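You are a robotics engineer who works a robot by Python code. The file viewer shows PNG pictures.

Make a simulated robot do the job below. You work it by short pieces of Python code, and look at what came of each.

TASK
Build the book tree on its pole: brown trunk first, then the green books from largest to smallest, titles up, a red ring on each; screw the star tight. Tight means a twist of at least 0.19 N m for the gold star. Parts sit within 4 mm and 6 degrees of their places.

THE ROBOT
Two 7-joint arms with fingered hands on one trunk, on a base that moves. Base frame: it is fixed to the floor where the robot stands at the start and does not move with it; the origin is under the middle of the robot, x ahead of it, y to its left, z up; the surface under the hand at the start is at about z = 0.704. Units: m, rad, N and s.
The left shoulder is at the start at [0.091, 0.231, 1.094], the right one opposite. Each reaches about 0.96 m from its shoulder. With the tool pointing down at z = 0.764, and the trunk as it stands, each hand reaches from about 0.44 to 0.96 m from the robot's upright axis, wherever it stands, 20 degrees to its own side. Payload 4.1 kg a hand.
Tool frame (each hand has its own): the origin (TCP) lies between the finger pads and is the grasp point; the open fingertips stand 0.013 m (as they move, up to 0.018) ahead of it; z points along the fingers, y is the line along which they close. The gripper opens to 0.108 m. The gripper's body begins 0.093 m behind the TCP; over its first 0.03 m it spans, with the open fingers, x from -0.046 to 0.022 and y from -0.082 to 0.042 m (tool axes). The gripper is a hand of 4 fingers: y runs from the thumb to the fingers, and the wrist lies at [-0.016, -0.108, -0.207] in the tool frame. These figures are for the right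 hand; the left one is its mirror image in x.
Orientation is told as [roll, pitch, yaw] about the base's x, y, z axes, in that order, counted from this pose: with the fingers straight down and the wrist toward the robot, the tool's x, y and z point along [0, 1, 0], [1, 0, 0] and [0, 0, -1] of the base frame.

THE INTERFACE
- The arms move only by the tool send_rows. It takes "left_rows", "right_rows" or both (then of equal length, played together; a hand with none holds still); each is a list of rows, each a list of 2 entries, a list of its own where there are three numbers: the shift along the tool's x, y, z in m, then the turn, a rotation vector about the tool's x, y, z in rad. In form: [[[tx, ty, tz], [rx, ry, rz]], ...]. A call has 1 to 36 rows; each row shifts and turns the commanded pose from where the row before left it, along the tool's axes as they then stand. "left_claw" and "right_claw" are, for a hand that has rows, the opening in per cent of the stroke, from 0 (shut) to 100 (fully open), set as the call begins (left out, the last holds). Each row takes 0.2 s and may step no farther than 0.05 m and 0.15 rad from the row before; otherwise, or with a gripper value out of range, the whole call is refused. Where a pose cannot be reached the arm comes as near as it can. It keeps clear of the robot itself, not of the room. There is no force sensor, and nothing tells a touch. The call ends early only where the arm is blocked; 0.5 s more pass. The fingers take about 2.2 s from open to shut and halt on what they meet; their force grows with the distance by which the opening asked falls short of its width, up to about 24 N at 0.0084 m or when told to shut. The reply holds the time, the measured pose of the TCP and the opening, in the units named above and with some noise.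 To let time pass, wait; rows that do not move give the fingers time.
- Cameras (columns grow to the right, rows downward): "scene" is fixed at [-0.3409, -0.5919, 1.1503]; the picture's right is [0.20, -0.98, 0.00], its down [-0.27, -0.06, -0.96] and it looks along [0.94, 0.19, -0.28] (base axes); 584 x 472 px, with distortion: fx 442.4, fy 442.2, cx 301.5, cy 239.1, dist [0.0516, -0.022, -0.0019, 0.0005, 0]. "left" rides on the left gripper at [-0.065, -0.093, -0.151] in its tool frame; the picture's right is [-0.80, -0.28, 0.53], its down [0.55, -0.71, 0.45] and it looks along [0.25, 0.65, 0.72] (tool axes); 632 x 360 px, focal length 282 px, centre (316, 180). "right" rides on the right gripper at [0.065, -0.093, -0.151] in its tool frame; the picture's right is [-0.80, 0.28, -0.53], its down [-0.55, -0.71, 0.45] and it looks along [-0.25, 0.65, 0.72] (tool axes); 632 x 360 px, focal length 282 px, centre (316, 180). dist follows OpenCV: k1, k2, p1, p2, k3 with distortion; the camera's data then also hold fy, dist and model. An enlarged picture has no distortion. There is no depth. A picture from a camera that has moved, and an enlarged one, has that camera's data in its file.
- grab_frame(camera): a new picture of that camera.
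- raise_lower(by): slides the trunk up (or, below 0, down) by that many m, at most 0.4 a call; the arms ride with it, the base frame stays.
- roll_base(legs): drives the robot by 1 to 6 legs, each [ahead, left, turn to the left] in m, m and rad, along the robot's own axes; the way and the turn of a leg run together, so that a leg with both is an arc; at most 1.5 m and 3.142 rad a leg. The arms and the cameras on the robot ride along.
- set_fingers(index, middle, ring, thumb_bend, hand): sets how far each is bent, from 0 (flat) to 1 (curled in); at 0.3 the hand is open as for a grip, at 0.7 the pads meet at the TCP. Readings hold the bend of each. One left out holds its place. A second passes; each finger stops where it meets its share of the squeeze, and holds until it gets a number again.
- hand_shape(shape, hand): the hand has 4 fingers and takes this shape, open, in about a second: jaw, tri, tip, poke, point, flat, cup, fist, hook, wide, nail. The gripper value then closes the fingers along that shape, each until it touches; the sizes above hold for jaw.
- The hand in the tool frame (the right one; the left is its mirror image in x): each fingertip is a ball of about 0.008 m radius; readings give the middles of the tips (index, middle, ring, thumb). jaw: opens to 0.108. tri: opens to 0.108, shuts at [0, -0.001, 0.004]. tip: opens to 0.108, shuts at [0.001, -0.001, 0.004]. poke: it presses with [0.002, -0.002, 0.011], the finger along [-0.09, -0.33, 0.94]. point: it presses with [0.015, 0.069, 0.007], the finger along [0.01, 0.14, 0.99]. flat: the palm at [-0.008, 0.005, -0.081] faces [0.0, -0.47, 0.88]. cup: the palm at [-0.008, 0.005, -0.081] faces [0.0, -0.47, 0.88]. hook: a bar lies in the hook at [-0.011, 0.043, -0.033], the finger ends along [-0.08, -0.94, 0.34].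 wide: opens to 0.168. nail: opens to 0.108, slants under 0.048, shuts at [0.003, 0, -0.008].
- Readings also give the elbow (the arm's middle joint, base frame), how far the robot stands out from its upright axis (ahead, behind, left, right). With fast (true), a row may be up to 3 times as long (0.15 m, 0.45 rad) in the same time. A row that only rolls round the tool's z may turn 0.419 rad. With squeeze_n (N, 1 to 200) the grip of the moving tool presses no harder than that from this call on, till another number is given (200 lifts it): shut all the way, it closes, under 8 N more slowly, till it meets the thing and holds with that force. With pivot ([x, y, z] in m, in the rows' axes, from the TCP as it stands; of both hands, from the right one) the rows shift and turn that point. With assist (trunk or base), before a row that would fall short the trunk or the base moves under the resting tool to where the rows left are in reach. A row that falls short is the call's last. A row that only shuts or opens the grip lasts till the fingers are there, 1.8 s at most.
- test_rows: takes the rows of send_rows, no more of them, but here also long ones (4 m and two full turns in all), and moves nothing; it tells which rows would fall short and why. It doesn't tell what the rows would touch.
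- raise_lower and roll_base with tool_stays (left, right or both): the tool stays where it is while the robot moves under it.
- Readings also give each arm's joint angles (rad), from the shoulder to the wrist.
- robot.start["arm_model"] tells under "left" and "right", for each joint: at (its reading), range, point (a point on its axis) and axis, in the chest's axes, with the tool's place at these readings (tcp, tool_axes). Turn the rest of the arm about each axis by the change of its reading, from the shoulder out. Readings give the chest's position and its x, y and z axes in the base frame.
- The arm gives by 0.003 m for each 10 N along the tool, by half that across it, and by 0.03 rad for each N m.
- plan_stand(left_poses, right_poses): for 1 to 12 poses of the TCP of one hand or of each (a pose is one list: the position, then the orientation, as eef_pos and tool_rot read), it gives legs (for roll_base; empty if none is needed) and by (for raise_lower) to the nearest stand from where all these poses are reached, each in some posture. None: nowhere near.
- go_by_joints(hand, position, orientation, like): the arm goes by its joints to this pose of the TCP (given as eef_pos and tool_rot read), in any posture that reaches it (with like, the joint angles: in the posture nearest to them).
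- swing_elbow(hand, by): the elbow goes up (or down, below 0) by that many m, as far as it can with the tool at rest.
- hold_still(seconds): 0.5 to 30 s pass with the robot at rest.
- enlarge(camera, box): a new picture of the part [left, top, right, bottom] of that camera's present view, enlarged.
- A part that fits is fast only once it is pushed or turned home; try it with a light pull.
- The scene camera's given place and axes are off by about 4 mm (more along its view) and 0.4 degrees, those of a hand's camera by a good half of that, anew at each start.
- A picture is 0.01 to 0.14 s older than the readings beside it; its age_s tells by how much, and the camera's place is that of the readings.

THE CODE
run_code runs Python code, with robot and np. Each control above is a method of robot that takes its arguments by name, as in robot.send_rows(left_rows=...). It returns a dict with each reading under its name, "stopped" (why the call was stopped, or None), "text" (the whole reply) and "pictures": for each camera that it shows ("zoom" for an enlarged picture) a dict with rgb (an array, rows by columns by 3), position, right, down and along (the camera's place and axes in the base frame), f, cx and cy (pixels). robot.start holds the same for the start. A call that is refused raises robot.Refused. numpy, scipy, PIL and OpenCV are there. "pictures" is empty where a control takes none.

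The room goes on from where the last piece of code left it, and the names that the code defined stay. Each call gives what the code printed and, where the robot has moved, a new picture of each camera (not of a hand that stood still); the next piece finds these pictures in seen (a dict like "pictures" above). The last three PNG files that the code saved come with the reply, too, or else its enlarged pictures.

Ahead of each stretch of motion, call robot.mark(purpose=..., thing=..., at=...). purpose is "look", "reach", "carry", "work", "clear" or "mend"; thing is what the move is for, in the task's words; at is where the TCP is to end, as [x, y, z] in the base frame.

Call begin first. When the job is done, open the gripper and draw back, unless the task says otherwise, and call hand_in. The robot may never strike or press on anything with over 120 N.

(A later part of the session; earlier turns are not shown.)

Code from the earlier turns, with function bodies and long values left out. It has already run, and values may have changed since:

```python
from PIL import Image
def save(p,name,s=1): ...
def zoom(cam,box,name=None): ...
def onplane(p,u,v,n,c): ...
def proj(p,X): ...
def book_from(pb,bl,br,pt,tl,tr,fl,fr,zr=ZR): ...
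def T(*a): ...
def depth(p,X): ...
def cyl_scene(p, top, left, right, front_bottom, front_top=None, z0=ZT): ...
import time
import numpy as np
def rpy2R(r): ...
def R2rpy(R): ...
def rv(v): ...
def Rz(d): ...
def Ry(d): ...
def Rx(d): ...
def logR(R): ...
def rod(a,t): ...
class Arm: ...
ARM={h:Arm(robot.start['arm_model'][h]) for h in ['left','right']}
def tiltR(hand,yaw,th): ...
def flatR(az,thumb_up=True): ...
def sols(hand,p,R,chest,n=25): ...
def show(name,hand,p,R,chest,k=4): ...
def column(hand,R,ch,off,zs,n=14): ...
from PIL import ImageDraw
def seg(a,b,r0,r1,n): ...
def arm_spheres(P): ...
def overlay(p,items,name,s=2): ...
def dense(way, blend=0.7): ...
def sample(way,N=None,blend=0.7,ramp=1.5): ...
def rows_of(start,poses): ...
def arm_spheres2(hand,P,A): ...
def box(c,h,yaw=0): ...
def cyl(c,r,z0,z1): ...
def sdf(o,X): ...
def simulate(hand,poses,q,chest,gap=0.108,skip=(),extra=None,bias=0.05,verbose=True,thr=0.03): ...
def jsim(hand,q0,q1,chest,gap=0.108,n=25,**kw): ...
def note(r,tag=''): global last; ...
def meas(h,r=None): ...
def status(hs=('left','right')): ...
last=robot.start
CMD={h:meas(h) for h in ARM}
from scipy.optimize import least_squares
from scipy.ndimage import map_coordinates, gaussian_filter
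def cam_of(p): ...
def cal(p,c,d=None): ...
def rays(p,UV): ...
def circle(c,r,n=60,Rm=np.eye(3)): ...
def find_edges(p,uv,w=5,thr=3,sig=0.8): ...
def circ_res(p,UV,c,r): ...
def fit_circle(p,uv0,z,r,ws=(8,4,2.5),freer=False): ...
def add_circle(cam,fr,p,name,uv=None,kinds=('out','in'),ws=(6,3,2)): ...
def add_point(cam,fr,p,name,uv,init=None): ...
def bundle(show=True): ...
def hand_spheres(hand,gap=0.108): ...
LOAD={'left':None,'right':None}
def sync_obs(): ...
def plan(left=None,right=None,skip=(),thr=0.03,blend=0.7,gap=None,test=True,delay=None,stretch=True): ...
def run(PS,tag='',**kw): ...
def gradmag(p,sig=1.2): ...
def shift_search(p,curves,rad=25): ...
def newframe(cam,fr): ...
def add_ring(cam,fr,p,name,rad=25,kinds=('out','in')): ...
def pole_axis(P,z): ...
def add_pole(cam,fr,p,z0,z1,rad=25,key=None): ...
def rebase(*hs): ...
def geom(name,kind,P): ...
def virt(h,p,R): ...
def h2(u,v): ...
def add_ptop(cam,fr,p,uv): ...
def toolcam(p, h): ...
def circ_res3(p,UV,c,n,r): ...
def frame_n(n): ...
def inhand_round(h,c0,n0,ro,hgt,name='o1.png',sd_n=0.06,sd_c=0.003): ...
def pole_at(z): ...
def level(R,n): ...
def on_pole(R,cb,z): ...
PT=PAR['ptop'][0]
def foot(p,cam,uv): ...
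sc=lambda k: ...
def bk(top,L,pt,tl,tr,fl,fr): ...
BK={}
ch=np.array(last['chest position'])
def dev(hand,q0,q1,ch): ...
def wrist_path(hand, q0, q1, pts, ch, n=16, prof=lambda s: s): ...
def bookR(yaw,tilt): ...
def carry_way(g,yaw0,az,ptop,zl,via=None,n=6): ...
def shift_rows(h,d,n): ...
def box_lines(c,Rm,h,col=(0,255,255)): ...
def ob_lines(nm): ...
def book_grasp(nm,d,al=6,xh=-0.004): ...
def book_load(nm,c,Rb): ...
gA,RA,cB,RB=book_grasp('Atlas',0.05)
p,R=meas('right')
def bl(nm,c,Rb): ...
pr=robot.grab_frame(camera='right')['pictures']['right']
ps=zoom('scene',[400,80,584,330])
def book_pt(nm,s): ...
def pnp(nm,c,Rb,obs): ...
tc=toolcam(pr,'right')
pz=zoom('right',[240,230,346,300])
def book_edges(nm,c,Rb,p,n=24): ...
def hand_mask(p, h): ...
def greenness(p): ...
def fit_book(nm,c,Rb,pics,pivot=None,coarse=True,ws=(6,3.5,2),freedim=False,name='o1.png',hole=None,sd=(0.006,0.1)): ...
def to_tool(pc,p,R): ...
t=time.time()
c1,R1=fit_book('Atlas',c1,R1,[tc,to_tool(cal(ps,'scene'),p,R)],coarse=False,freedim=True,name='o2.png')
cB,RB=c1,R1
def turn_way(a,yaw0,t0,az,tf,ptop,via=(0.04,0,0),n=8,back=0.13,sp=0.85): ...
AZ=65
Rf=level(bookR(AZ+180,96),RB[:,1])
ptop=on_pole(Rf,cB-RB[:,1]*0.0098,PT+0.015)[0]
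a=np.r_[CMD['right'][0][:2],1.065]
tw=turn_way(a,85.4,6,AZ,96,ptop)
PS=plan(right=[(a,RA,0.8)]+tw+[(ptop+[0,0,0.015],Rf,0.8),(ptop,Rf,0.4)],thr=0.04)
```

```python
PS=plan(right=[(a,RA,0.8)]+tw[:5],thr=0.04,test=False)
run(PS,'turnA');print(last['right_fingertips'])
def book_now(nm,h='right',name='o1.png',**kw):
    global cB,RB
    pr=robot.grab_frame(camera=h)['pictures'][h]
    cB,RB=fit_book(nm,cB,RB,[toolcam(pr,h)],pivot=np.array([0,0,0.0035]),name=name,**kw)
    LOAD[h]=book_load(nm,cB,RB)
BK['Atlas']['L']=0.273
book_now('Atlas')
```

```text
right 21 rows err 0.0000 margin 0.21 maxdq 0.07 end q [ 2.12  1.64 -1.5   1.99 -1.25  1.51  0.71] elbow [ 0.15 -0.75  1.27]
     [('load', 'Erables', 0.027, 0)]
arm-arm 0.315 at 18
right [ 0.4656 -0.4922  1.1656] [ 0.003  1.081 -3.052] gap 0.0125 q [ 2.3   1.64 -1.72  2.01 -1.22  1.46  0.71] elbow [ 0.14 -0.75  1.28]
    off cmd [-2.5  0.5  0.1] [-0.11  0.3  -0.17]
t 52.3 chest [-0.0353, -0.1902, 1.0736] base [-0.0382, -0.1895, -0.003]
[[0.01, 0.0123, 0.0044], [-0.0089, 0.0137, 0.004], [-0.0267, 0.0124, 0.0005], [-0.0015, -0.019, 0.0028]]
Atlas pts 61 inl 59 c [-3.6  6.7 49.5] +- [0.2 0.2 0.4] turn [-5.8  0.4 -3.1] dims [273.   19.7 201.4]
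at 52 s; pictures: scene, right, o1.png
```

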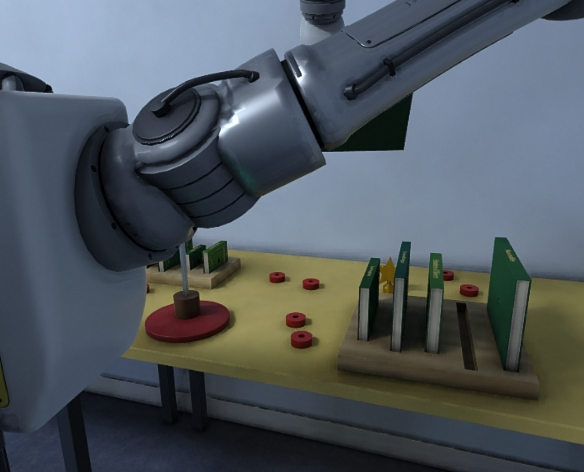

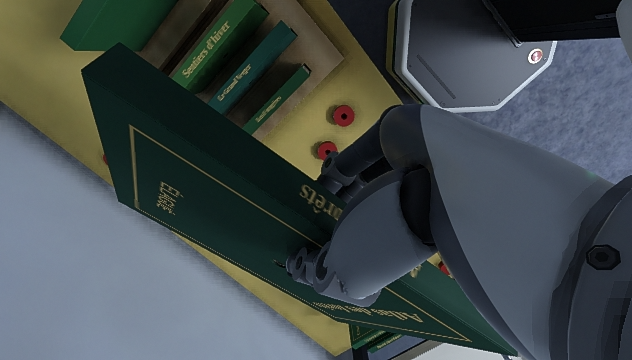

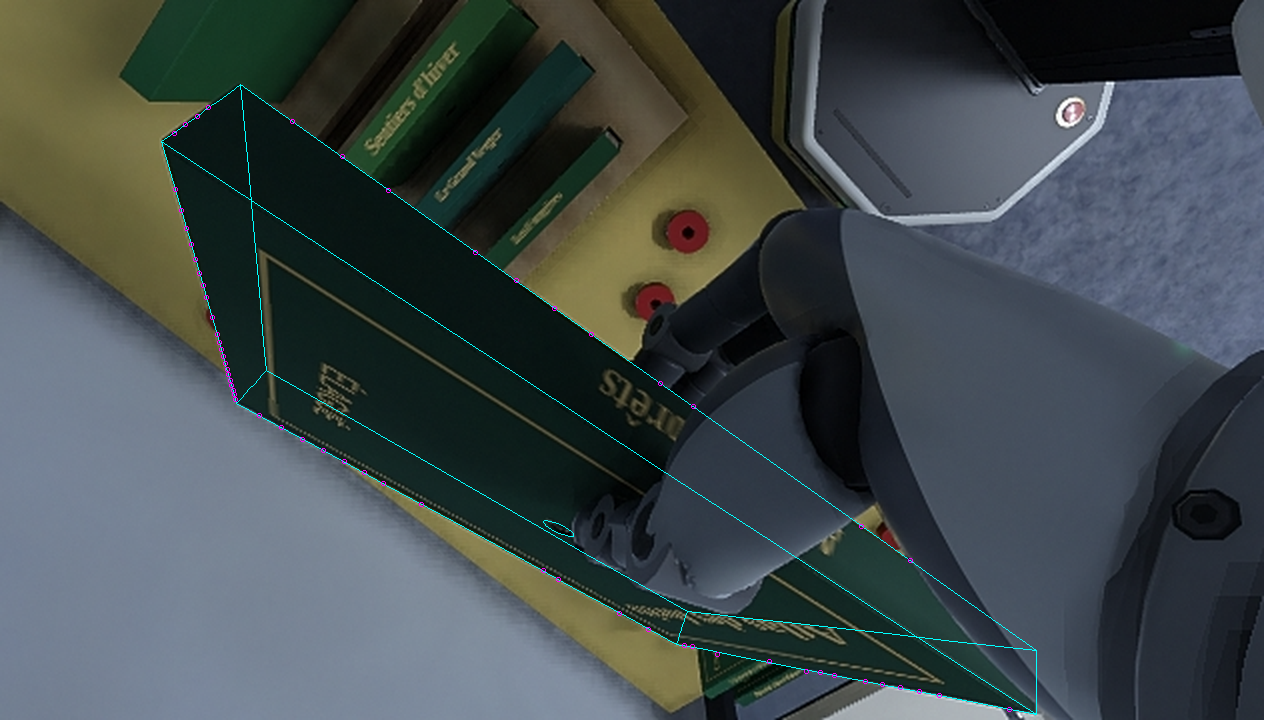

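```python
rebase('right')
pv=np.array([0,0,0.0035]);M=rv(np.radians([-1.5,0,0]));cE=pv+M@(cB-pv);RE=M@RB
Rf=level(bookR(AZ+180,100),RE[:,1]);ptop=on_pole(Rf,cE-RE[:,1]*0.0098,PT+0.028)[0];print(np.degrees(R2rpy(Rf)),ptop)
way=[(tw[5][0]+[0,0,0.01],bookR(205,78),0.85),(tw[6][0]+[0,0.01,0.012],bookR(225,92),0.85),(ptop+[-0.03,-0.07,0.015],Rf,0.85),(ptop,Rf,0.6)]
PS=plan(right=way,thr=0.04)
```

```text
[-179.2706   78.2993   65.7165] [ 0.4551 -0.2218  1.1429]
right 16 rows err 0.0000 margin 0.17 maxdq 0.18 end q [ 1.9   1.46 -1.68  2.26 -1.04  0.24 -0.18] elbow [ 0.23 -0.73  1.25]
     [('load', 'pole', 0.027, 15), ('hand', 'pole', 0.036, 15)]
arm-arm 0.069 at 15
every row is in reach
at 52 s; pictures: scene
```

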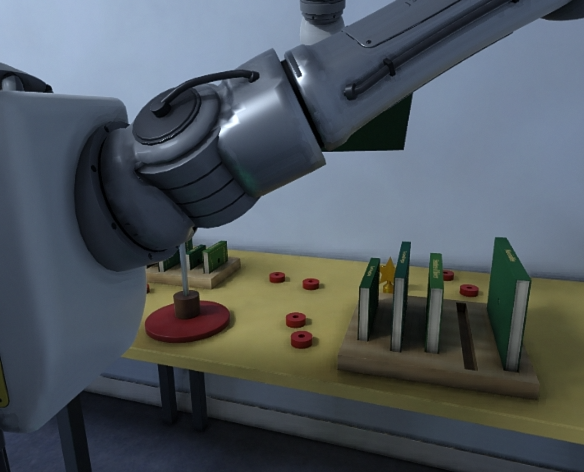

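```python
q0=np.array([1.81,1.66,-2.05,1.17,-0.6,1.55,1.34]);poses=sample([(np.array([0.4807,-0.7493,1.0]),RA),(a,RA,0.8)]+tw[:5])
for b in (0,0.005,0.01,0.02): print(b,np.round(simulate('right',poses,q0,ch,verbose=False,bias=b)[0],2))
print(np.round(last['right_joint angles'],2))
def trace(hand,poses,q,bias,every=2):
    out=[]
    for p,R in poses: q,e,P=ARM[hand].ik(p,R,q,np.array(last['chest position']),it=14,bias=bias);out.append(q)
    return np.array(out)
for az in (55,65,75,85):
    Rf=level(bookR(az+180,100),RE[:,1]);ptop=on_pole(Rf,cE-RE[:,1]*0.0098,PT+0.028)[0]
    way=[(tw[5][0]+[0,0,0.01],bookR(205,78),0.85),(tw[6][0]+[0,0.01,0.012],bookR(225,92),0.85),(ptop+[-0.03,-0.07,0.015],Rf,0.85),(ptop,Rf,0.6)]
    p1=sample([CMD['right']]+way);p2=sample([(ptop,Rf),(np.r_[ptop[:2],0.795],Rf,0.6)])
    for b in (0.005,0.02):
        q=trace('right',p1,np.array(last['right_joint angles']),b)[-1];Q=trace('right',p2,q,b)
        print(az,b,'j5',np.round(Q[::2,4],1),'j6',np.round(Q[::2,5],1),'j4 %.2f'%Q[:,3].max());simulate('right',p2,q,ch,gap=0.014,thr=0.08,bias=b,skip=['pole','trunk'])
```

```text
0 [ 2.29  1.65 -1.72  2.   -1.23  1.45  0.7 ]
0.005 [ 2.25  1.65 -1.68  2.   -1.23  1.46  0.7 ]
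0.01 [ 2.22  1.65 -1.64  2.   -1.24  1.47  0.7 ]
0.02 [ 2.18  1.65 -1.59  2.   -1.24  1.48  0.71]
[ 2.3   1.64 -1.72  2.01 -1.22  1.46  0.71]
55 0.005 j5 [-1.9 -2.2 -2.4 -2.6 -2.7 -2.8 -2.8 -2.9] j6 [0.4 0.4 0.5 0.6 0.6 0.6 0.6 0.5] j4 2.51
right 15 rows err 0.0000 margin 0.00 maxdq 0.16 end q [ 0.71  1.03 -1.13  2.29 -2.83  0.54  0.83] elbow [ 0.25 -0.72  0.94]
     [('hand', 'base', 0.008, 14), ('hand', 'table', 0.028, 14), ('arm', 'Verger', 0.033, 14), ('arm', 'Sentiers', 0.059, 14), ('arm', 'Foug', 0.066, 14), ('arm', 'Erables', 0.069, 13)]
55 0.02 j5 [-1.8 -2.2 -2.4 -2.6 -2.7 -2.8 -2.8 -2.8] j6 [0.4 0.5 0.6 0.6 0.6 0.6 0.6 0.5] j4 2.51
right 15 rows err 0.0000 margin 0.01 maxdq 0.16 end q [ 0.69  1.03 -1.11  2.28 -2.8   0.53  0.8 ] elbow [ 0.25 -0.72  0.93]
     [('hand', 'base', 0.008, 14), ('hand', 'table', 0.028, 14), ('arm', 'Verger', 0.033, 14), ('arm', 'Sentiers', 0.059, 14), ('arm', 'Foug', 0.066, 14), ('arm', 'Erables', 0.069, 13)]
65 0.005 j5 [-0.9 -1.  -1.1 -1.1 -1.1 -1.2 -1.2 -1.3] j6 [ 0.1  0.  -0.1 -0.3 -0.4 -0.4 -0.5 -0.5] j4 2.32
right 15 rows err 0.0000 margin 0.19 maxdq 0.07 end q [ 1.4   0.99 -2.2   2.04 -1.29 -0.53 -0.53] elbow [ 0.36 -0.66  1.09]
     [('hand', 'base', 0.008, 14), ('hand', 'table', 0.028, 14), ('arm', 'Foug', 0.035, 14), ('arm', 'Verger', 0.044, 14)]
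65 0.02 j5 [-1.  -1.1 -1.2 -1.2 -1.2 -1.2 -1.2 -1.3] j6 [ 0.2  0.  -0.1 -0.3 -0.4 -0.5 -0.5 -0.5] j4 2.31
right 15 rows err 0.0000 margin 0.21 maxdq 0.10 end q [ 1.4   0.99 -2.2   2.04 -1.29 -0.53 -0.53] elbow [ 0.36 -0.66  1.09]
     [('hand', 'base', 0.008, 14), ('hand', 'table', 0.028, 14), ('arm', 'Foug', 0.035, 14), ('arm', 'Verger', 0.044, 14)]
75 0.005 j5 [-0.4 -0.4 -0.4 -0.5 -0.5 -0.6 -0.6 -0.6] j6 [0.3 0.2 0.1 0.1 0.1 0.1 0.1 0.1] j4 2.28
right 15 rows err 0.0000 margin 0.23 maxdq 0.08 end q [ 0.77  1.09 -1.44  2.01 -0.61  0.1  -1.59] elbow [ 0.25 -0.73  0.96]
     [('arm', 'Verger', 0.006, 13), ('hand', 'base', 0.008, 14), ('arm', 'Foug', 0.015, 14), ('hand', 'table', 0.028, 14), ('arm', 'Sentiers', 0.035, 14), ('arm', 'rackR', 0.058, 14), ('arm', 'ringD', 0.063, 14), ('hand', 'Foug', 0.072, 14), ('arm', 'Erables', 0.073, 14), ('arm', 'table', 0.074, 14), ('hand', 'ringD', 0.076, 14)]
75 0.02 j5 [-0.4 -0.5 -0.5 -0.6 -0.6 -0.7 -0.7 -0.7] j6 [0.3 0.2 0.2 0.1 0.1 0.1 0.1 0.1] j4 2.26
right 15 rows err 0.0000 margin 0.25 maxdq 0.08 end q [ 0.75  1.08 -1.4   1.99 -0.71  0.12 -1.49] elbow [ 0.25 -0.73  0.95]
     [('arm', 'Verger', 0.003, 12), ('hand', 'base', 0.008, 14), ('arm', 'Foug', 0.011, 14), ('hand', 'table', 0.028, 14), ('arm', 'Sentiers', 0.034, 14), ('arm', 'rackR', 0.058, 14), ('arm', 'ringD', 0.062, 14), ('hand', 'Foug', 0.072, 14), ('arm', 'Erables', 0.073, 14), ('arm', 'table', 0.074, 14), ('hand', 'ringD', 0.076, 14)]
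85 0.005 j5 [-0.2 -0.2 -0.2 -0.2 -0.2 -0.2 -0.3 -0.3] j6 [0.5 0.4 0.4 0.3 0.3 0.3 0.3 0.3] j4 2.17
right 15 rows err 0.0000 margin 0.34 maxdq 0.07 end q [ 0.9   1.09 -1.56  1.93 -0.27  0.29 -1.94] elbow [ 0.28 -0.72  0.98]
     [('arm', 'Verger', -0.014, 14), ('arm', 'Foug', -0.012, 14), ('hand', 'base', 0.008, 14), ('arm', 'Sentiers', 0.026, 14), ('hand', 'table', 0.028, 14), ('arm', 'ringD', 0.062, 14), ('hand', 'Foug', 0.062, 14), ('arm', 'rackR', 0.063, 14), ('hand', 'ringC', 0.068, 14), ('hand', 'ringD', 0.072, 14), ('arm', 'Erables', 0.076, 14), ('arm', 'table', 0.077, 14)]
85 0.02 j5 [-0.2 -0.3 -0.3 -0.3 -0.3 -0.4 -0.4 -0.4] j6 [0.5 0.4 0.4 0.3 0.3 0.3 0.3 0.3] j4 2.15
right 15 rows err 0.0000 margin 0.36 maxdq 0.07 end q [ 0.86  1.08 -1.5   1.91 -0.39  0.32 -1.83] elbow [ 0.27 -0.72  0.97]
     [('arm', 'Verger', -0.017, 14), ('arm', 'Foug', -0.016, 14), ('hand', 'base', 0.008, 14), ('arm', 'Sentiers', 0.023, 14), ('hand', 'table', 0.028, 14), ('arm', 'ringD', 0.06, 14), ('arm', 'rackR', 0.061, 14), ('hand', 'Foug', 0.062, 14), ('hand', 'ringC', 0.068, 14), ('hand', 'ringD', 0.072, 14), ('arm', 'Erables', 0.073, 14), ('arm', 'table', 0.075, 14)]
at 52 s; pictures: none, as the robot has not moved
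```

```python
simulate.__defaults__=(0.108,(),None,0.002,True,0.03)
AZ=64;Rf=level(bookR(AZ+180,100),RE[:,1]);ptop=on_pole(Rf,cE-RE[:,1]*0.0098,PT+0.028)[0]
way=[(tw[5][0]+[0,0,0.01],bookR(205,78),0.85),(tw[6][0]+[0,0.01,0.012],bookR(225,92),0.85),(ptop+[-0.03,-0.07,0.015],Rf,0.85),(ptop,Rf,0.6)]
PS=plan(right=way,thr=0.03,test=False)
run(PS,'topA');print(last['right_fingertips'])
book_now('Atlas')
p,R=meas('right');pl=robot.grab_frame(camera='left')['pictures']['left']
overlay(cal(pl,'left'),bl('Atlas',p+R@cB,R@RB),'o2.png',2)
print('normal',R@RB[:,1],'hole bottom - top',np.round((p+R@(cB-RB[:,1]*0.0098)-pole_at(PT))*1000,1))
```

```text
right 16 rows err 0.0000 margin 0.16 maxdq 0.18 end q [ 2.06  1.45 -1.9   2.28 -0.93  0.15 -0.28] elbow [ 0.22 -0.72  1.28]
     [('load', 'pole', 0.027, 15)]
arm-arm 0.067 at 15
right [ 0.4545 -0.2203  1.1426] [3.126 1.375 1.1  ] gap 0.0126 q [ 2.08  1.44 -1.91  2.28 -1.    0.15 -0.21] elbow [ 0.22 -0.72  1.28]
    off cmd [ 0.2  1.2 -0.3] [-0.58 -0.08 -0.1 ]
t 56.0 chest [-0.0359, -0.1905, 1.0731] base [-0.0382, -0.1895, -0.003]
[[0.01, 0.0123, 0.0044], [-0.0089, 0.0137, 0.004], [-0.0267, 0.0124, 0.0005], [-0.0015, -0.019, 0.0028]]
Atlas pts 54 inl 53 c [-0.8 11.7 51. ] +- [0.5 0.5 0.9] turn [-3.5  1.3 -1.2] dims [273.   19.7 201.4]
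normal [0.0001 0.049  0.9988] hole bottom - top [ 3.9  1.5 23.9]
at 56 s; pictures: scene, right, o1.png, o2.png
```

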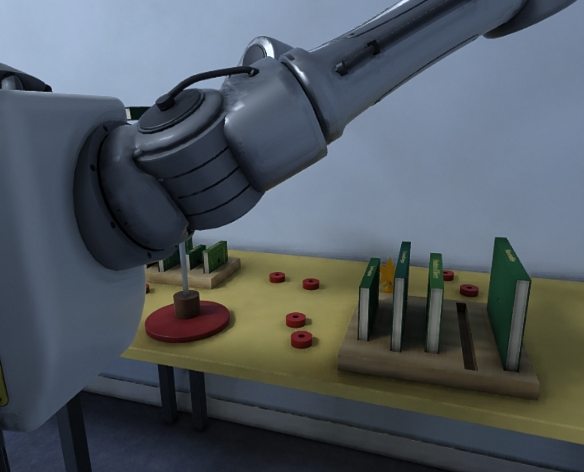

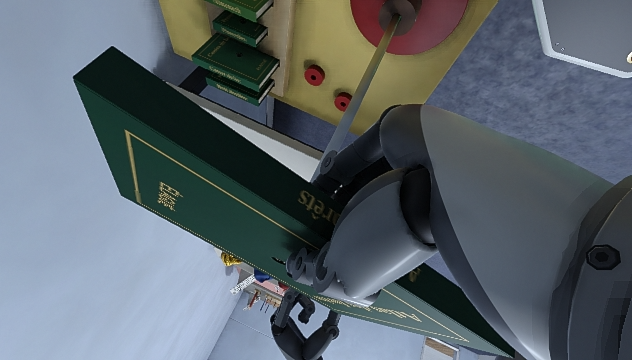

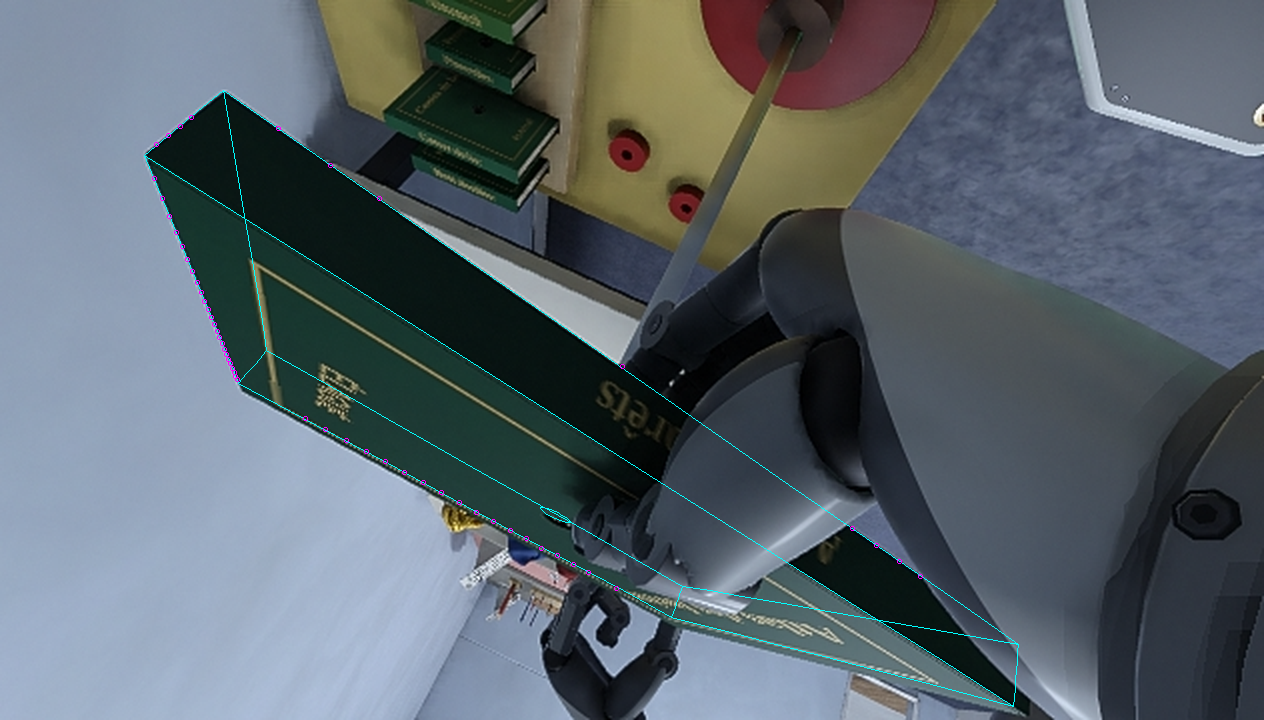

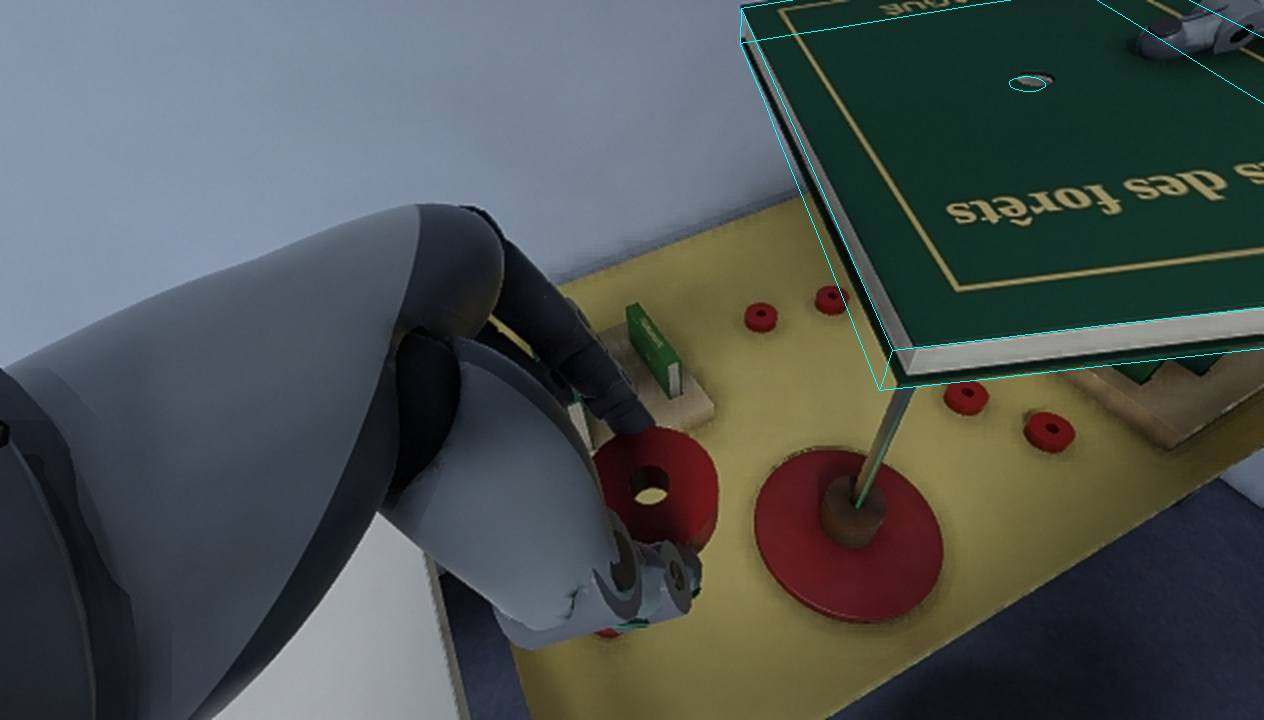

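```python
import inspect
def fit_book(nm,c,Rb,pics,pivot=None,coarse=True,ws=(6,3.5,2),freedim=False,name='o1.png',hole=None,sd=(0.006,0.1)):
    b=BK[nm];h0=np.array([b['L'],b['t'],b['W']])/2;GR=[greenness(p) for p in pics]
    def samp(G,uv): return map_coordinates(G,[uv[:,1],uv[:,0]],order=1,cval=np.nan)
    def curves(c,Rb,p,h=h0):
        cc=proj(p,c);out=[]
        for v,n in book_edges(nm,c,Rb,p,30):
            X=np.linspace(*(c+(v*h)@Rb.T),n+2)[1:-1]
            if (((X-p['position'])@p['along'])<0.03).any(): continue
            uv=proj(p,X);t=uv[-1]-uv[0];t/=np.linalg.norm(t);nn=np.array([t[1],-t[0]])
            if (uv[0]-cc)@nn<0: nn=-nn
            out.append((v,uv,nn))
        return out
    def score(c,Rb):
        s=0
        for p,G in zip(pics,GR):
            k=max(1.5,p['f']/282*1.5)
            for v,uv,nn in curves(c,Rb,p): s+=np.nansum(np.clip(samp(G,uv-k*nn)-np.maximum(samp(G,uv+k*nn),samp(G,uv+2.2*k*nn)),-0.02,0.08))
        return s
    c0,Rb0=c.copy(),Rb.copy()
    if coarse:
        pv=c if pivot is None else pivot;best=score(c,Rb)
        for step,rngs in ((2.0,range(-6,7)),(0.8,range(-2,3))):
            cb,Rbb=c,Rb
            for a1 in rngs:
                for a2 in rngs:
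                    M=rv(Rb@np.radians([a1*step,0,a2*step]));s=score(pv+M@(c-pv),M@Rb)
                    if s>best: best,cb,Rbb=s,pv+M@(c-pv),M@Rb
            c,Rb=cb,Rbb
    h=h0.copy()
    for w in ws:
        obs=[]
        for p,G in zip(pics,GR):
            k=max(1,(p['f']/282)**0.7);s=np.arange(-w*k,w*k+4.01,0.25);m=len(s)-16
            for v,uv,nn in curves(c,Rb,p,h):
                E=[]
                for u in uv:
                    g=samp(G,u+s[:,None]*nn)
                    if np.isnan(g).any(): continue
                    gm=np.maximum.accumulate(g[::-1])[::-1]      # most green from here outward
                    d=(gm[:-6]-gm[6:])[:m];i=d.argmax()
                    if d[i]<0.02 or i in(0,m-1) or gm[i]<0.05: continue
                    lo,hi=max(0,i-4),min(m,i+5);ww=np.maximum(d[lo:hi]-0.6*d[i],0);E.append(u+nn*((s[3:][lo:hi]*ww).sum()/ww.sum()))
                if len(E)>=3:
                    E=np.array(E);E2=[find_edges(p,np.array([e,e+np.array([-nn[1],nn[0]])*0.01]),1.9,thr=2,sig=0.6) for e in E[:0]]
                    im=gaussian_filter(np.asarray(p['rgb'],float),(0.6,0.6,0));ss=np.arange(-2,2.01,0.25);E2=[]
                    for e in E:
                        X=e+ss[:,None]*nn;V=np.stack([map_coordinates(im[...,j],[X[:,1],X[:,0]],order=1) for j in range(3)],1);Gd=np.linalg.norm(V[4:]-V[:-4],axis=1)
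                        ww=np.maximum(Gd-0.6*Gd.max(),0);E2.append(e+nn*((ss[2:-2]*ww).sum()/(ww.sum()+1e-9)))
                    obs.append((p,v,np.array(E2)))
        def f(x):
            R=rv(x[3:6])@Rb;cc=c+x[:3];hh=h+x[6:9]*freedim;out=[]
            for p,v,E in obs:
                a,bb=proj(p,cc+(v*hh)@R.T);t=(bb-a)/np.linalg.norm(bb-a);out.append(((E-a)@[t[1],-t[0]])/max(1,(p['f']/282)**0.5))
            for p,uv in (hole or []): out+= [(proj(p,cc+R[:,1]*hh[1])-uv)*282/p['f']]*8
            return np.concatenate(out+[(cc-c0)/sd[0],logR(R@Rb0.T)/sd[1],(h+x[6:9]-h0)/0.0006])
        s=least_squares(f,np.zeros(9),loss='cauchy',f_scale=0.5 if w<3 else 1.5,x_scale=[1e-3]*3+[1e-2]*3+[1e-3]*3);c=c+s.x[:3];Rb=rv(s.x[3:6])@Rb;h=h+s.x[6:9]*freedim
    sdv=np.sqrt(np.diag(np.linalg.inv(s.jac.T@s.jac)))*0.5
    print(nm,'pts',len(s.fun)-9,'inl',(np.abs(s.fun[:-9])<0.7).sum(),'c',np.round(c*1000,1),'+-',np.round(sdv[:3]*1000,1),'turn',np.round(np.degrees(logR(Rb@Rb0.T)),1),'dims',np.round(h*2000,1))
    ims=[]
    for k,p in enumerate(pics):
        overlay(p,box_lines(c,Rb,h)+[('line',circle(c+Rb[:,1]*h[1],0.0067,24,Rb[:,[2,0,1]]))],'tmp.png',2);im=Image.open('tmp.png').convert('RGB');d=ImageDraw.Draw(im)
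        for pp,v,E in obs:
            if pp is p:
                for u,vv in (E+0.5)*2: d.ellipse([u-2,vv-2,u+2,vv+2],outline=(255,0,255))
        ims.append(im)
    import os;os.remove('tmp.png')
    out=Image.new('RGB',(max(i.width for i in ims),sum(i.height for i in ims)));y=0
    for i in ims: out.paste(i,(0,y));y+=i.height
    out.save(name)
    return c,Rb
pr=robot.grab_frame(camera='right')['pictures']['right'];tcr=toolcam(pr,'right');tcl=to_tool(cal(pl,'left'),p,R)
c1,R1=fit_book('Atlas',cE,RE,[tcr],pivot=pv,name='o1.png')
c2,R2=fit_book('Atlas',c1,R1,[tcr,tcl],coarse=False,freedim=True,name='o1.png')
def hole_view(h,pcam,c,Rb,nm):
    u,v=proj(pcam,c+Rb[:,1]*BK[nm]['t']/2);u=int(np.clip(u,53,579));v=int(np.clip(v,30,330));return zoom(h,[u-53,v-30,u+53,v+30])
zl=to_tool(cal(hole_view('left',tcl,c2,R2,'Atlas'),'left'),p,R);zr=toolcam(hole_view('right',tcr,c2,R2,'Atlas'),'right')
for z_,n_ in((zl,'o2.png'),(zr,'o3.png')): overlay(z_,[('line',circle(c2+R2[:,1]*0.0098,0.0067,24,R2[:,[2,0,1]]))],n_,2)
```

```text
Atlas pts 59 inl 58 c [-2.6  9.  49.3] +- [0.4 0.4 0.8] turn [-1.3  0.5 -0.6] dims [273.   19.7 201.4]
Atlas pts 107 inl 97 c [-2.1  9.2 49.8] +- [0.2 0.2 0.2] turn [ 0.1 -0.1  0. ] dims [272.6  19.7 201.3]
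at 56 s; pictures: o1.png, o2.png, o3.png
```

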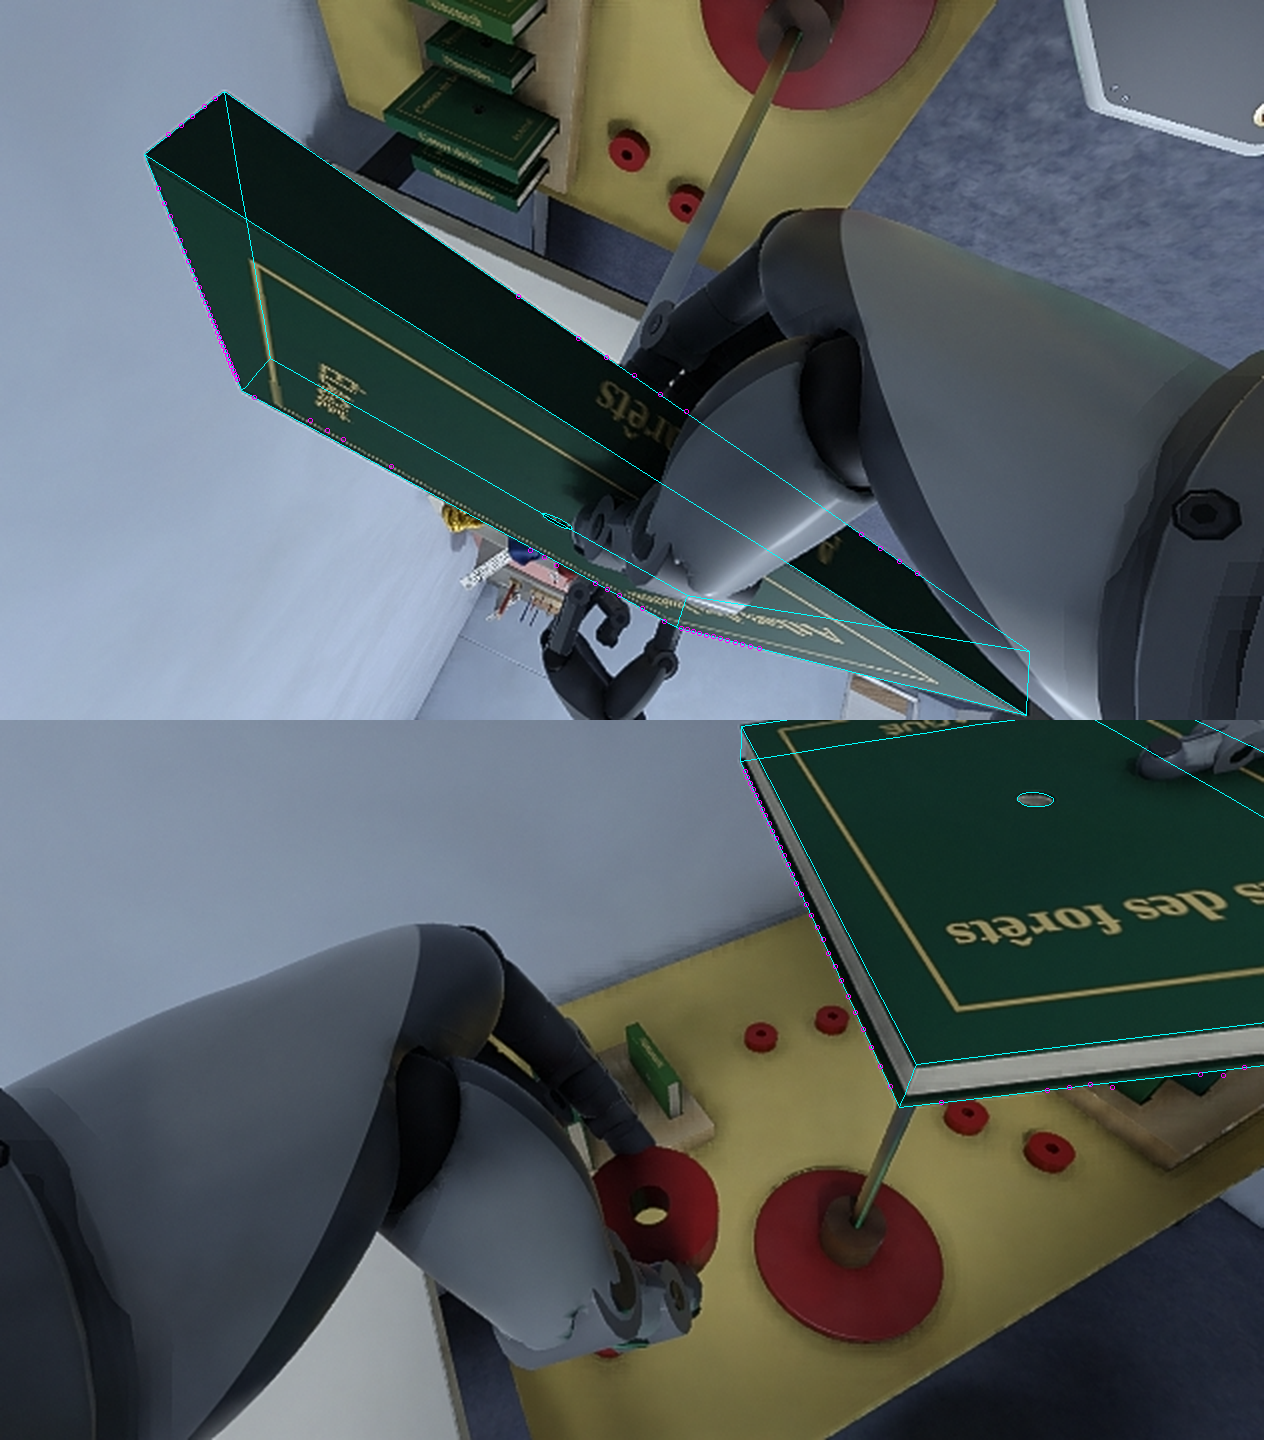

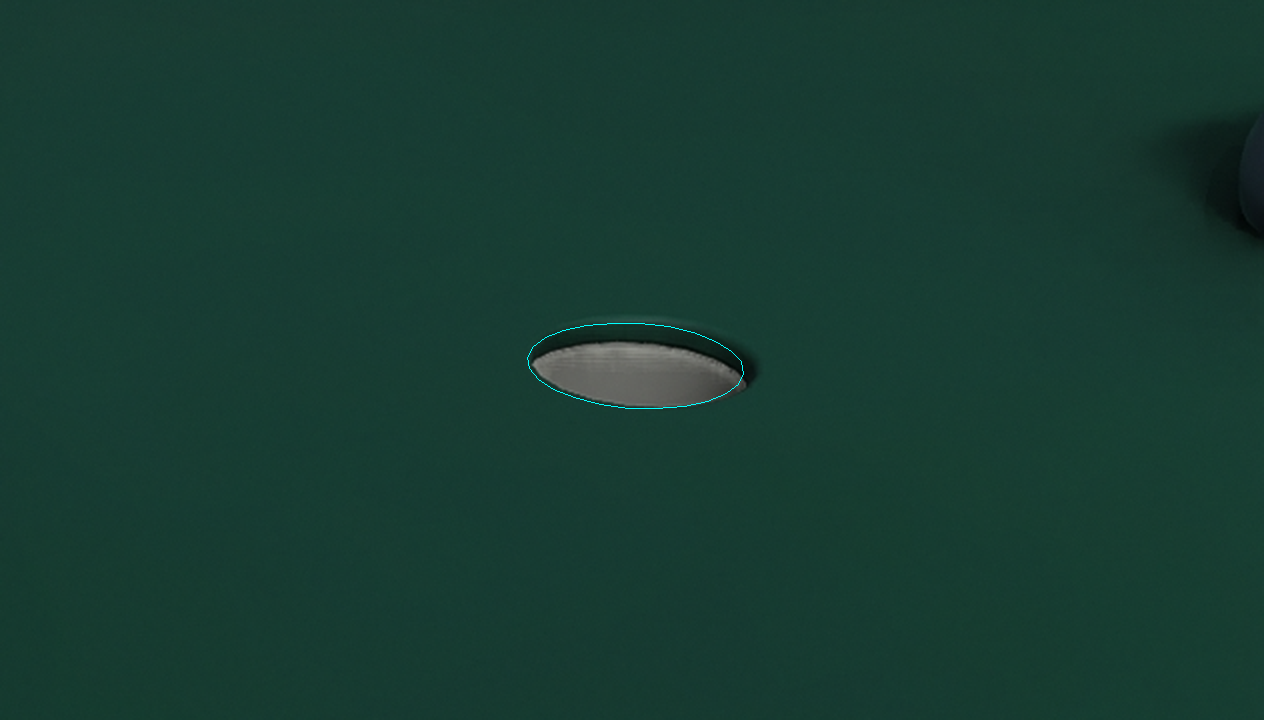

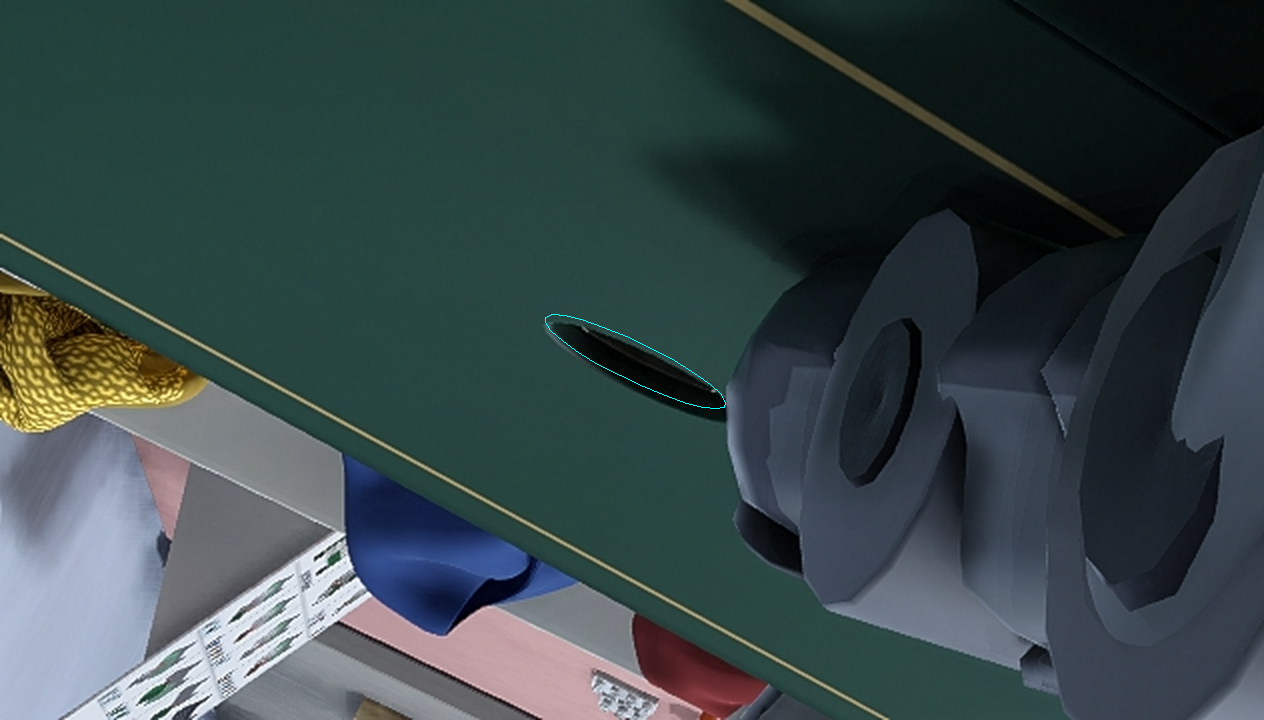

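```python
cB,RB=c2,R2;LOAD['right']=book_load('Atlas',cB,RB)
def aligner(h,cb,n,yaw=0):
    p,R=meas(h);dp=CMD[h][0]-p;dR=R.T@CMD[h][1];Rl=level(R,n)
    print('hole off axis (mm)',np.round((p+R@cb-pole_at((p+R@cb)[2]))[:2]*1000,1),'z %.4f'%(p+R@cb)[2],'tilt %.1f deg'%np.degrees(np.arccos(min(1,(R@n)[2]))))
    def at(z,sp=1,yaw=0): Ry_=Rz(yaw)@Rl;return (pole_at(z)-Ry_@cb+dp,Ry_@dR,sp)
    return at
cbB=cB-RB[:,1]*0.0098
at=aligner('right',cbB,RB[:,1])
PS=plan(right=[at(PT+0.008,0.2),at(PT-0.02,0.14),at(PT-0.05,0.3)],blend=0.3,test=False,thr=0)
run(PS,'inA');print(last['right_fingertips'])
c3,R3=cB,RB
book_now('Atlas');_=aligner('right',cB-RB[:,1]*0.0098,RB[:,1])
pl=robot.grab_frame(camera='left')['pictures']['left'];save(pl,'o2.png')
```

```text
hole off axis (mm) [1.9 0.8] z 1.1334 tilt 1.9 deg
right 11 rows err 0.0000 margin 0.19 maxdq 0.04 end q [ 1.98  1.37 -2.06  2.32 -1.11 -0.09 -0.26] elbow [ 0.25 -0.71  1.26]
     [('load', 'pole', -0.017, 10)]
arm-arm 0.057 at 6
right [ 0.4518 -0.2232  1.0655] [-3.071  1.342  1.185] gap 0.0129 q [ 2.    1.36 -2.1   2.34 -1.05 -0.12 -0.32] elbow [ 0.25 -0.7   1.26]
    off cmd [-0.6 -0.8  0.2] [-0.34  0.13 -0.06]
t 58.7 chest [-0.0362, -0.1894, 1.0735] base [-0.0382, -0.1895, -0.003]
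[[0.011, 0.0115, 0.0036], [-0.0096, 0.0123, 0.0045], [-0.0281, 0.0118, 0.0002], [-0.0015, -0.019, 0.0028]]
Atlas pts 61 inl 60 c [-1.2  9.3 49.5] +- [0.4 0.4 0.8] turn [-0.4  1.6 -0.1] dims [273.   19.7 201.4]
hole off axis (mm) [-0.3 -2.5] z 1.0579 tilt 0.6 deg
at 59 s; pictures: scene, right, o1.png, o2.png
```

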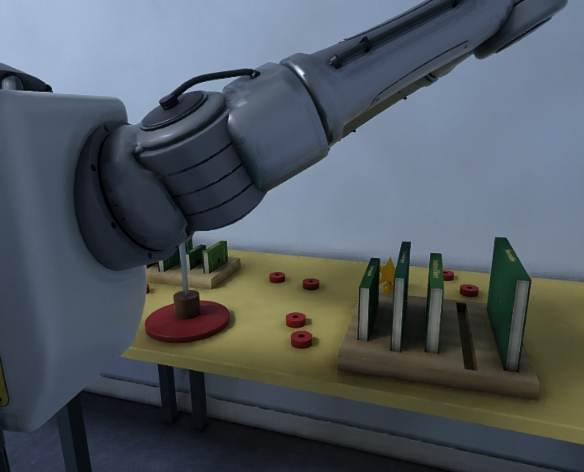

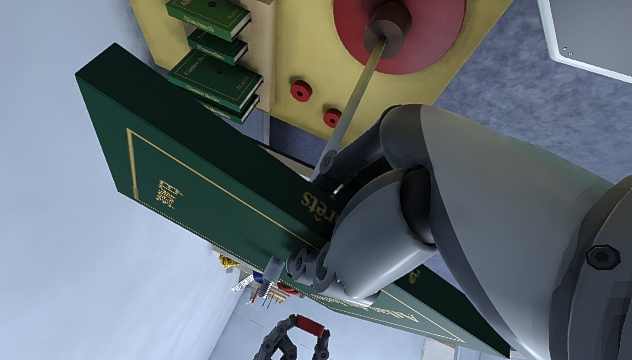

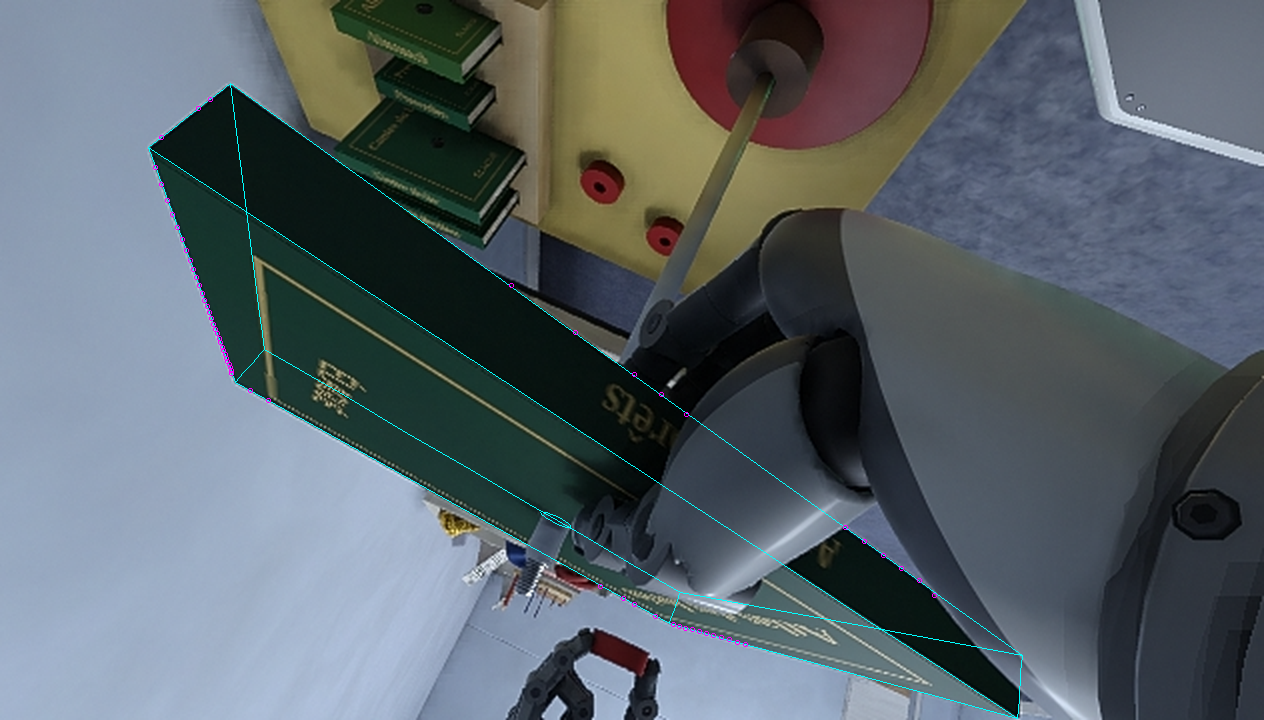

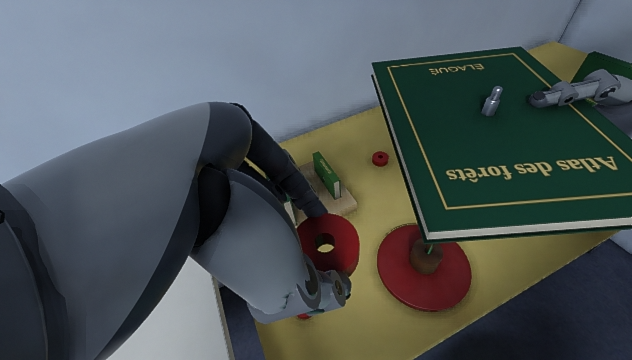

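```python
def check_top(h):
    pc=cal(robot.grab_frame(camera=h)['pictures'][h],h);u,v=proj(pc,pole_at(PT));u=int(np.clip(u,53,579));v=int(np.clip(v,30,330))
    z=zoom(h,[u-53,v-30,u+53,v+30]);overlay(cal(z,h),[('line',circle(pole_at(PT),0.003))],'o1.png',1);return z
z=check_top('left')
cB,RB=(c3+cB)/2,RB
cbB=cB-RB[:,1]*0.0098;at=aligner('right',cbB,RB[:,1])
for yaw in (0,-6):
    w=at(0.7835,0.3,yaw);back=-(w[1][:,2]*[1,1,0]);back/=np.linalg.norm(back)
    way=[at(0.81,0.6,yaw),w,(w[0]+back*0.022,w[1]),(w[0]+back*0.045+[0,0,-0.016],w[1]),(w[0]+back*0.085+[0,0,-0.016],w[1])]
    print(w[0]);PS=plan(right=way,thr=0.06,skip=['pole','trunk'],blend=0.2)
```

```text
hole off axis (mm) [-0.6 -2.2] z 1.0579 tilt 0.6 deg
[ 0.4533 -0.22    0.7906]
right 15 rows err 0.0000 margin 0.18 maxdq 0.12 end q [ 1.38  1.11 -2.34  2.06 -1.57 -0.65 -0.37] elbow [ 0.32 -0.69  1.09]
     [('hand', 'base', 0.006, 11), ('hand', 'table', 0.006, 14), ('arm', 'Verger', 0.01, 14), ('arm', 'Foug', 0.024, 13), ('hand', 'Foug', 0.04, 14), ('load', 'base', 0.041, 13), ('hand', 'ringD', 0.042, 14), ('arm', 'rackR', 0.043, 13), ('load', 'ringC', 0.045, 14), ('load', 'rackL', 0.057, 11), ('load', 'Almanach', 0.057, 11), ('arm', 'Sentiers', 0.058, 14)]
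arm-arm 0.065 at 0
every row is in reach
[ 0.4486 -0.2176  0.7906]
right 15 rows err 0.0000 margin 0.08 maxdq 0.11 end q [ 1.4   1.02 -2.48  2.15 -1.32 -0.87 -0.59] elbow [ 0.34 -0.67  1.09]
     [('hand', 'base', 0.006, 11), ('hand', 'table', 0.007, 13), ('arm', 'Verger', 0.023, 13), ('arm', 'Foug', 0.041, 12), ('load', 'base', 0.041, 13), ('load', 'ringC', 0.047, 13), ('arm', 'rackR', 0.052, 13), ('load', 'ringD', 0.058, 14), ('hand', 'Foug', 0.06, 14), ('load', 'rackL', 0.06, 11)]
arm-arm 0.065 at 0
every row is in reach
at 59 s; pictures: scene, o1.png
```

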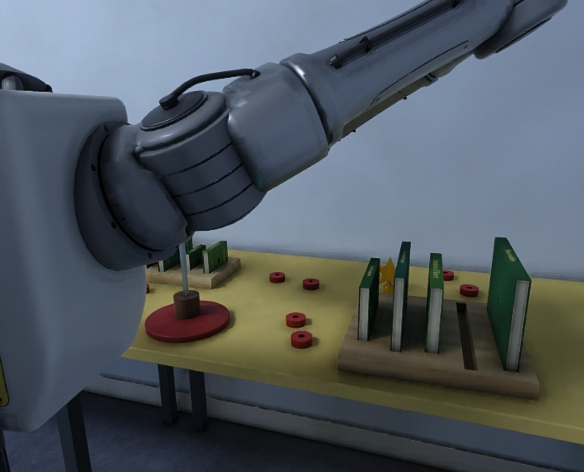

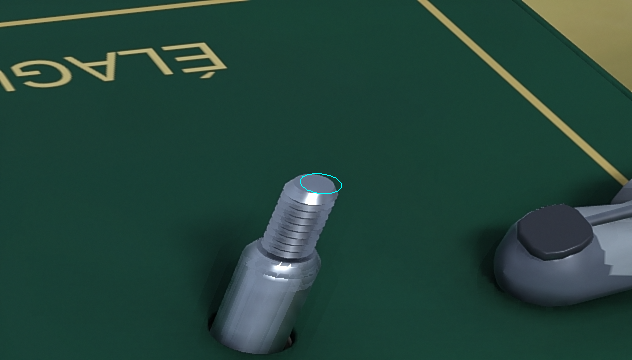

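```python
PS=plan(right=[at(1.03,0.5),at(0.81,0.6,-4),at(0.7835,0.3,-4)],thr=0.06,skip=['pole','trunk'],blend=0.4,test=False)
run(PS,'downA');print(last['right_fingertips'])
book_now('Atlas');_=aligner('right',cB-RB[:,1]*0.0098,RB[:,1])
ps=zoom('scene',[130,220,400,370]);save(ps,'o2.png',2)
```

```text
right 14 rows err 0.0000 margin 0.18 maxdq 0.09 end q [ 1.45  0.9  -2.34  2.09 -1.14 -0.76 -0.6 ] elbow [ 0.38 -0.63  1.09]
     [('hand', 'base', 0.003, 13), ('hand', 'table', 0.022, 13), ('arm', 'Foug', 0.042, 13), ('arm', 'Verger', 0.052, 13), ('load', 'rackL', 0.056, 13), ('load', 'base', 0.057, 13)]
arm-arm 0.064 at 0
right [ 0.4499 -0.219   0.791 ] [-3.104  1.338  1.084] gap 0.0137 q [ 1.3   0.98 -2.16  2.1  -1.12 -0.63 -0.74] elbow [ 0.35 -0.66  1.05]
    off cmd [-0.2 -0.6  0.4] [-0.3   0.28 -0.01]
t 62.0 chest [-0.0361, -0.1902, 1.0745] base [-0.0382, -0.1895, -0.003]
[[0.0103, 0.0119, 0.0047], [-0.0098, 0.0127, 0.0045], [-0.0269, 0.012, -0.0003], [-0.0015, -0.019, 0.0028]]
Atlas pts 81 inl 70 c [-1.   9.2 49. ] +- [0.1 0.1 0.2] turn [-0.6  0.8  0.3] dims [273.   19.7 201.4]
hole off axis (mm) [ 0.5 -0.7] z 0.7835 tilt 0.9 deg
at 62 s; pictures: scene, right, o1.png, o2.png
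```

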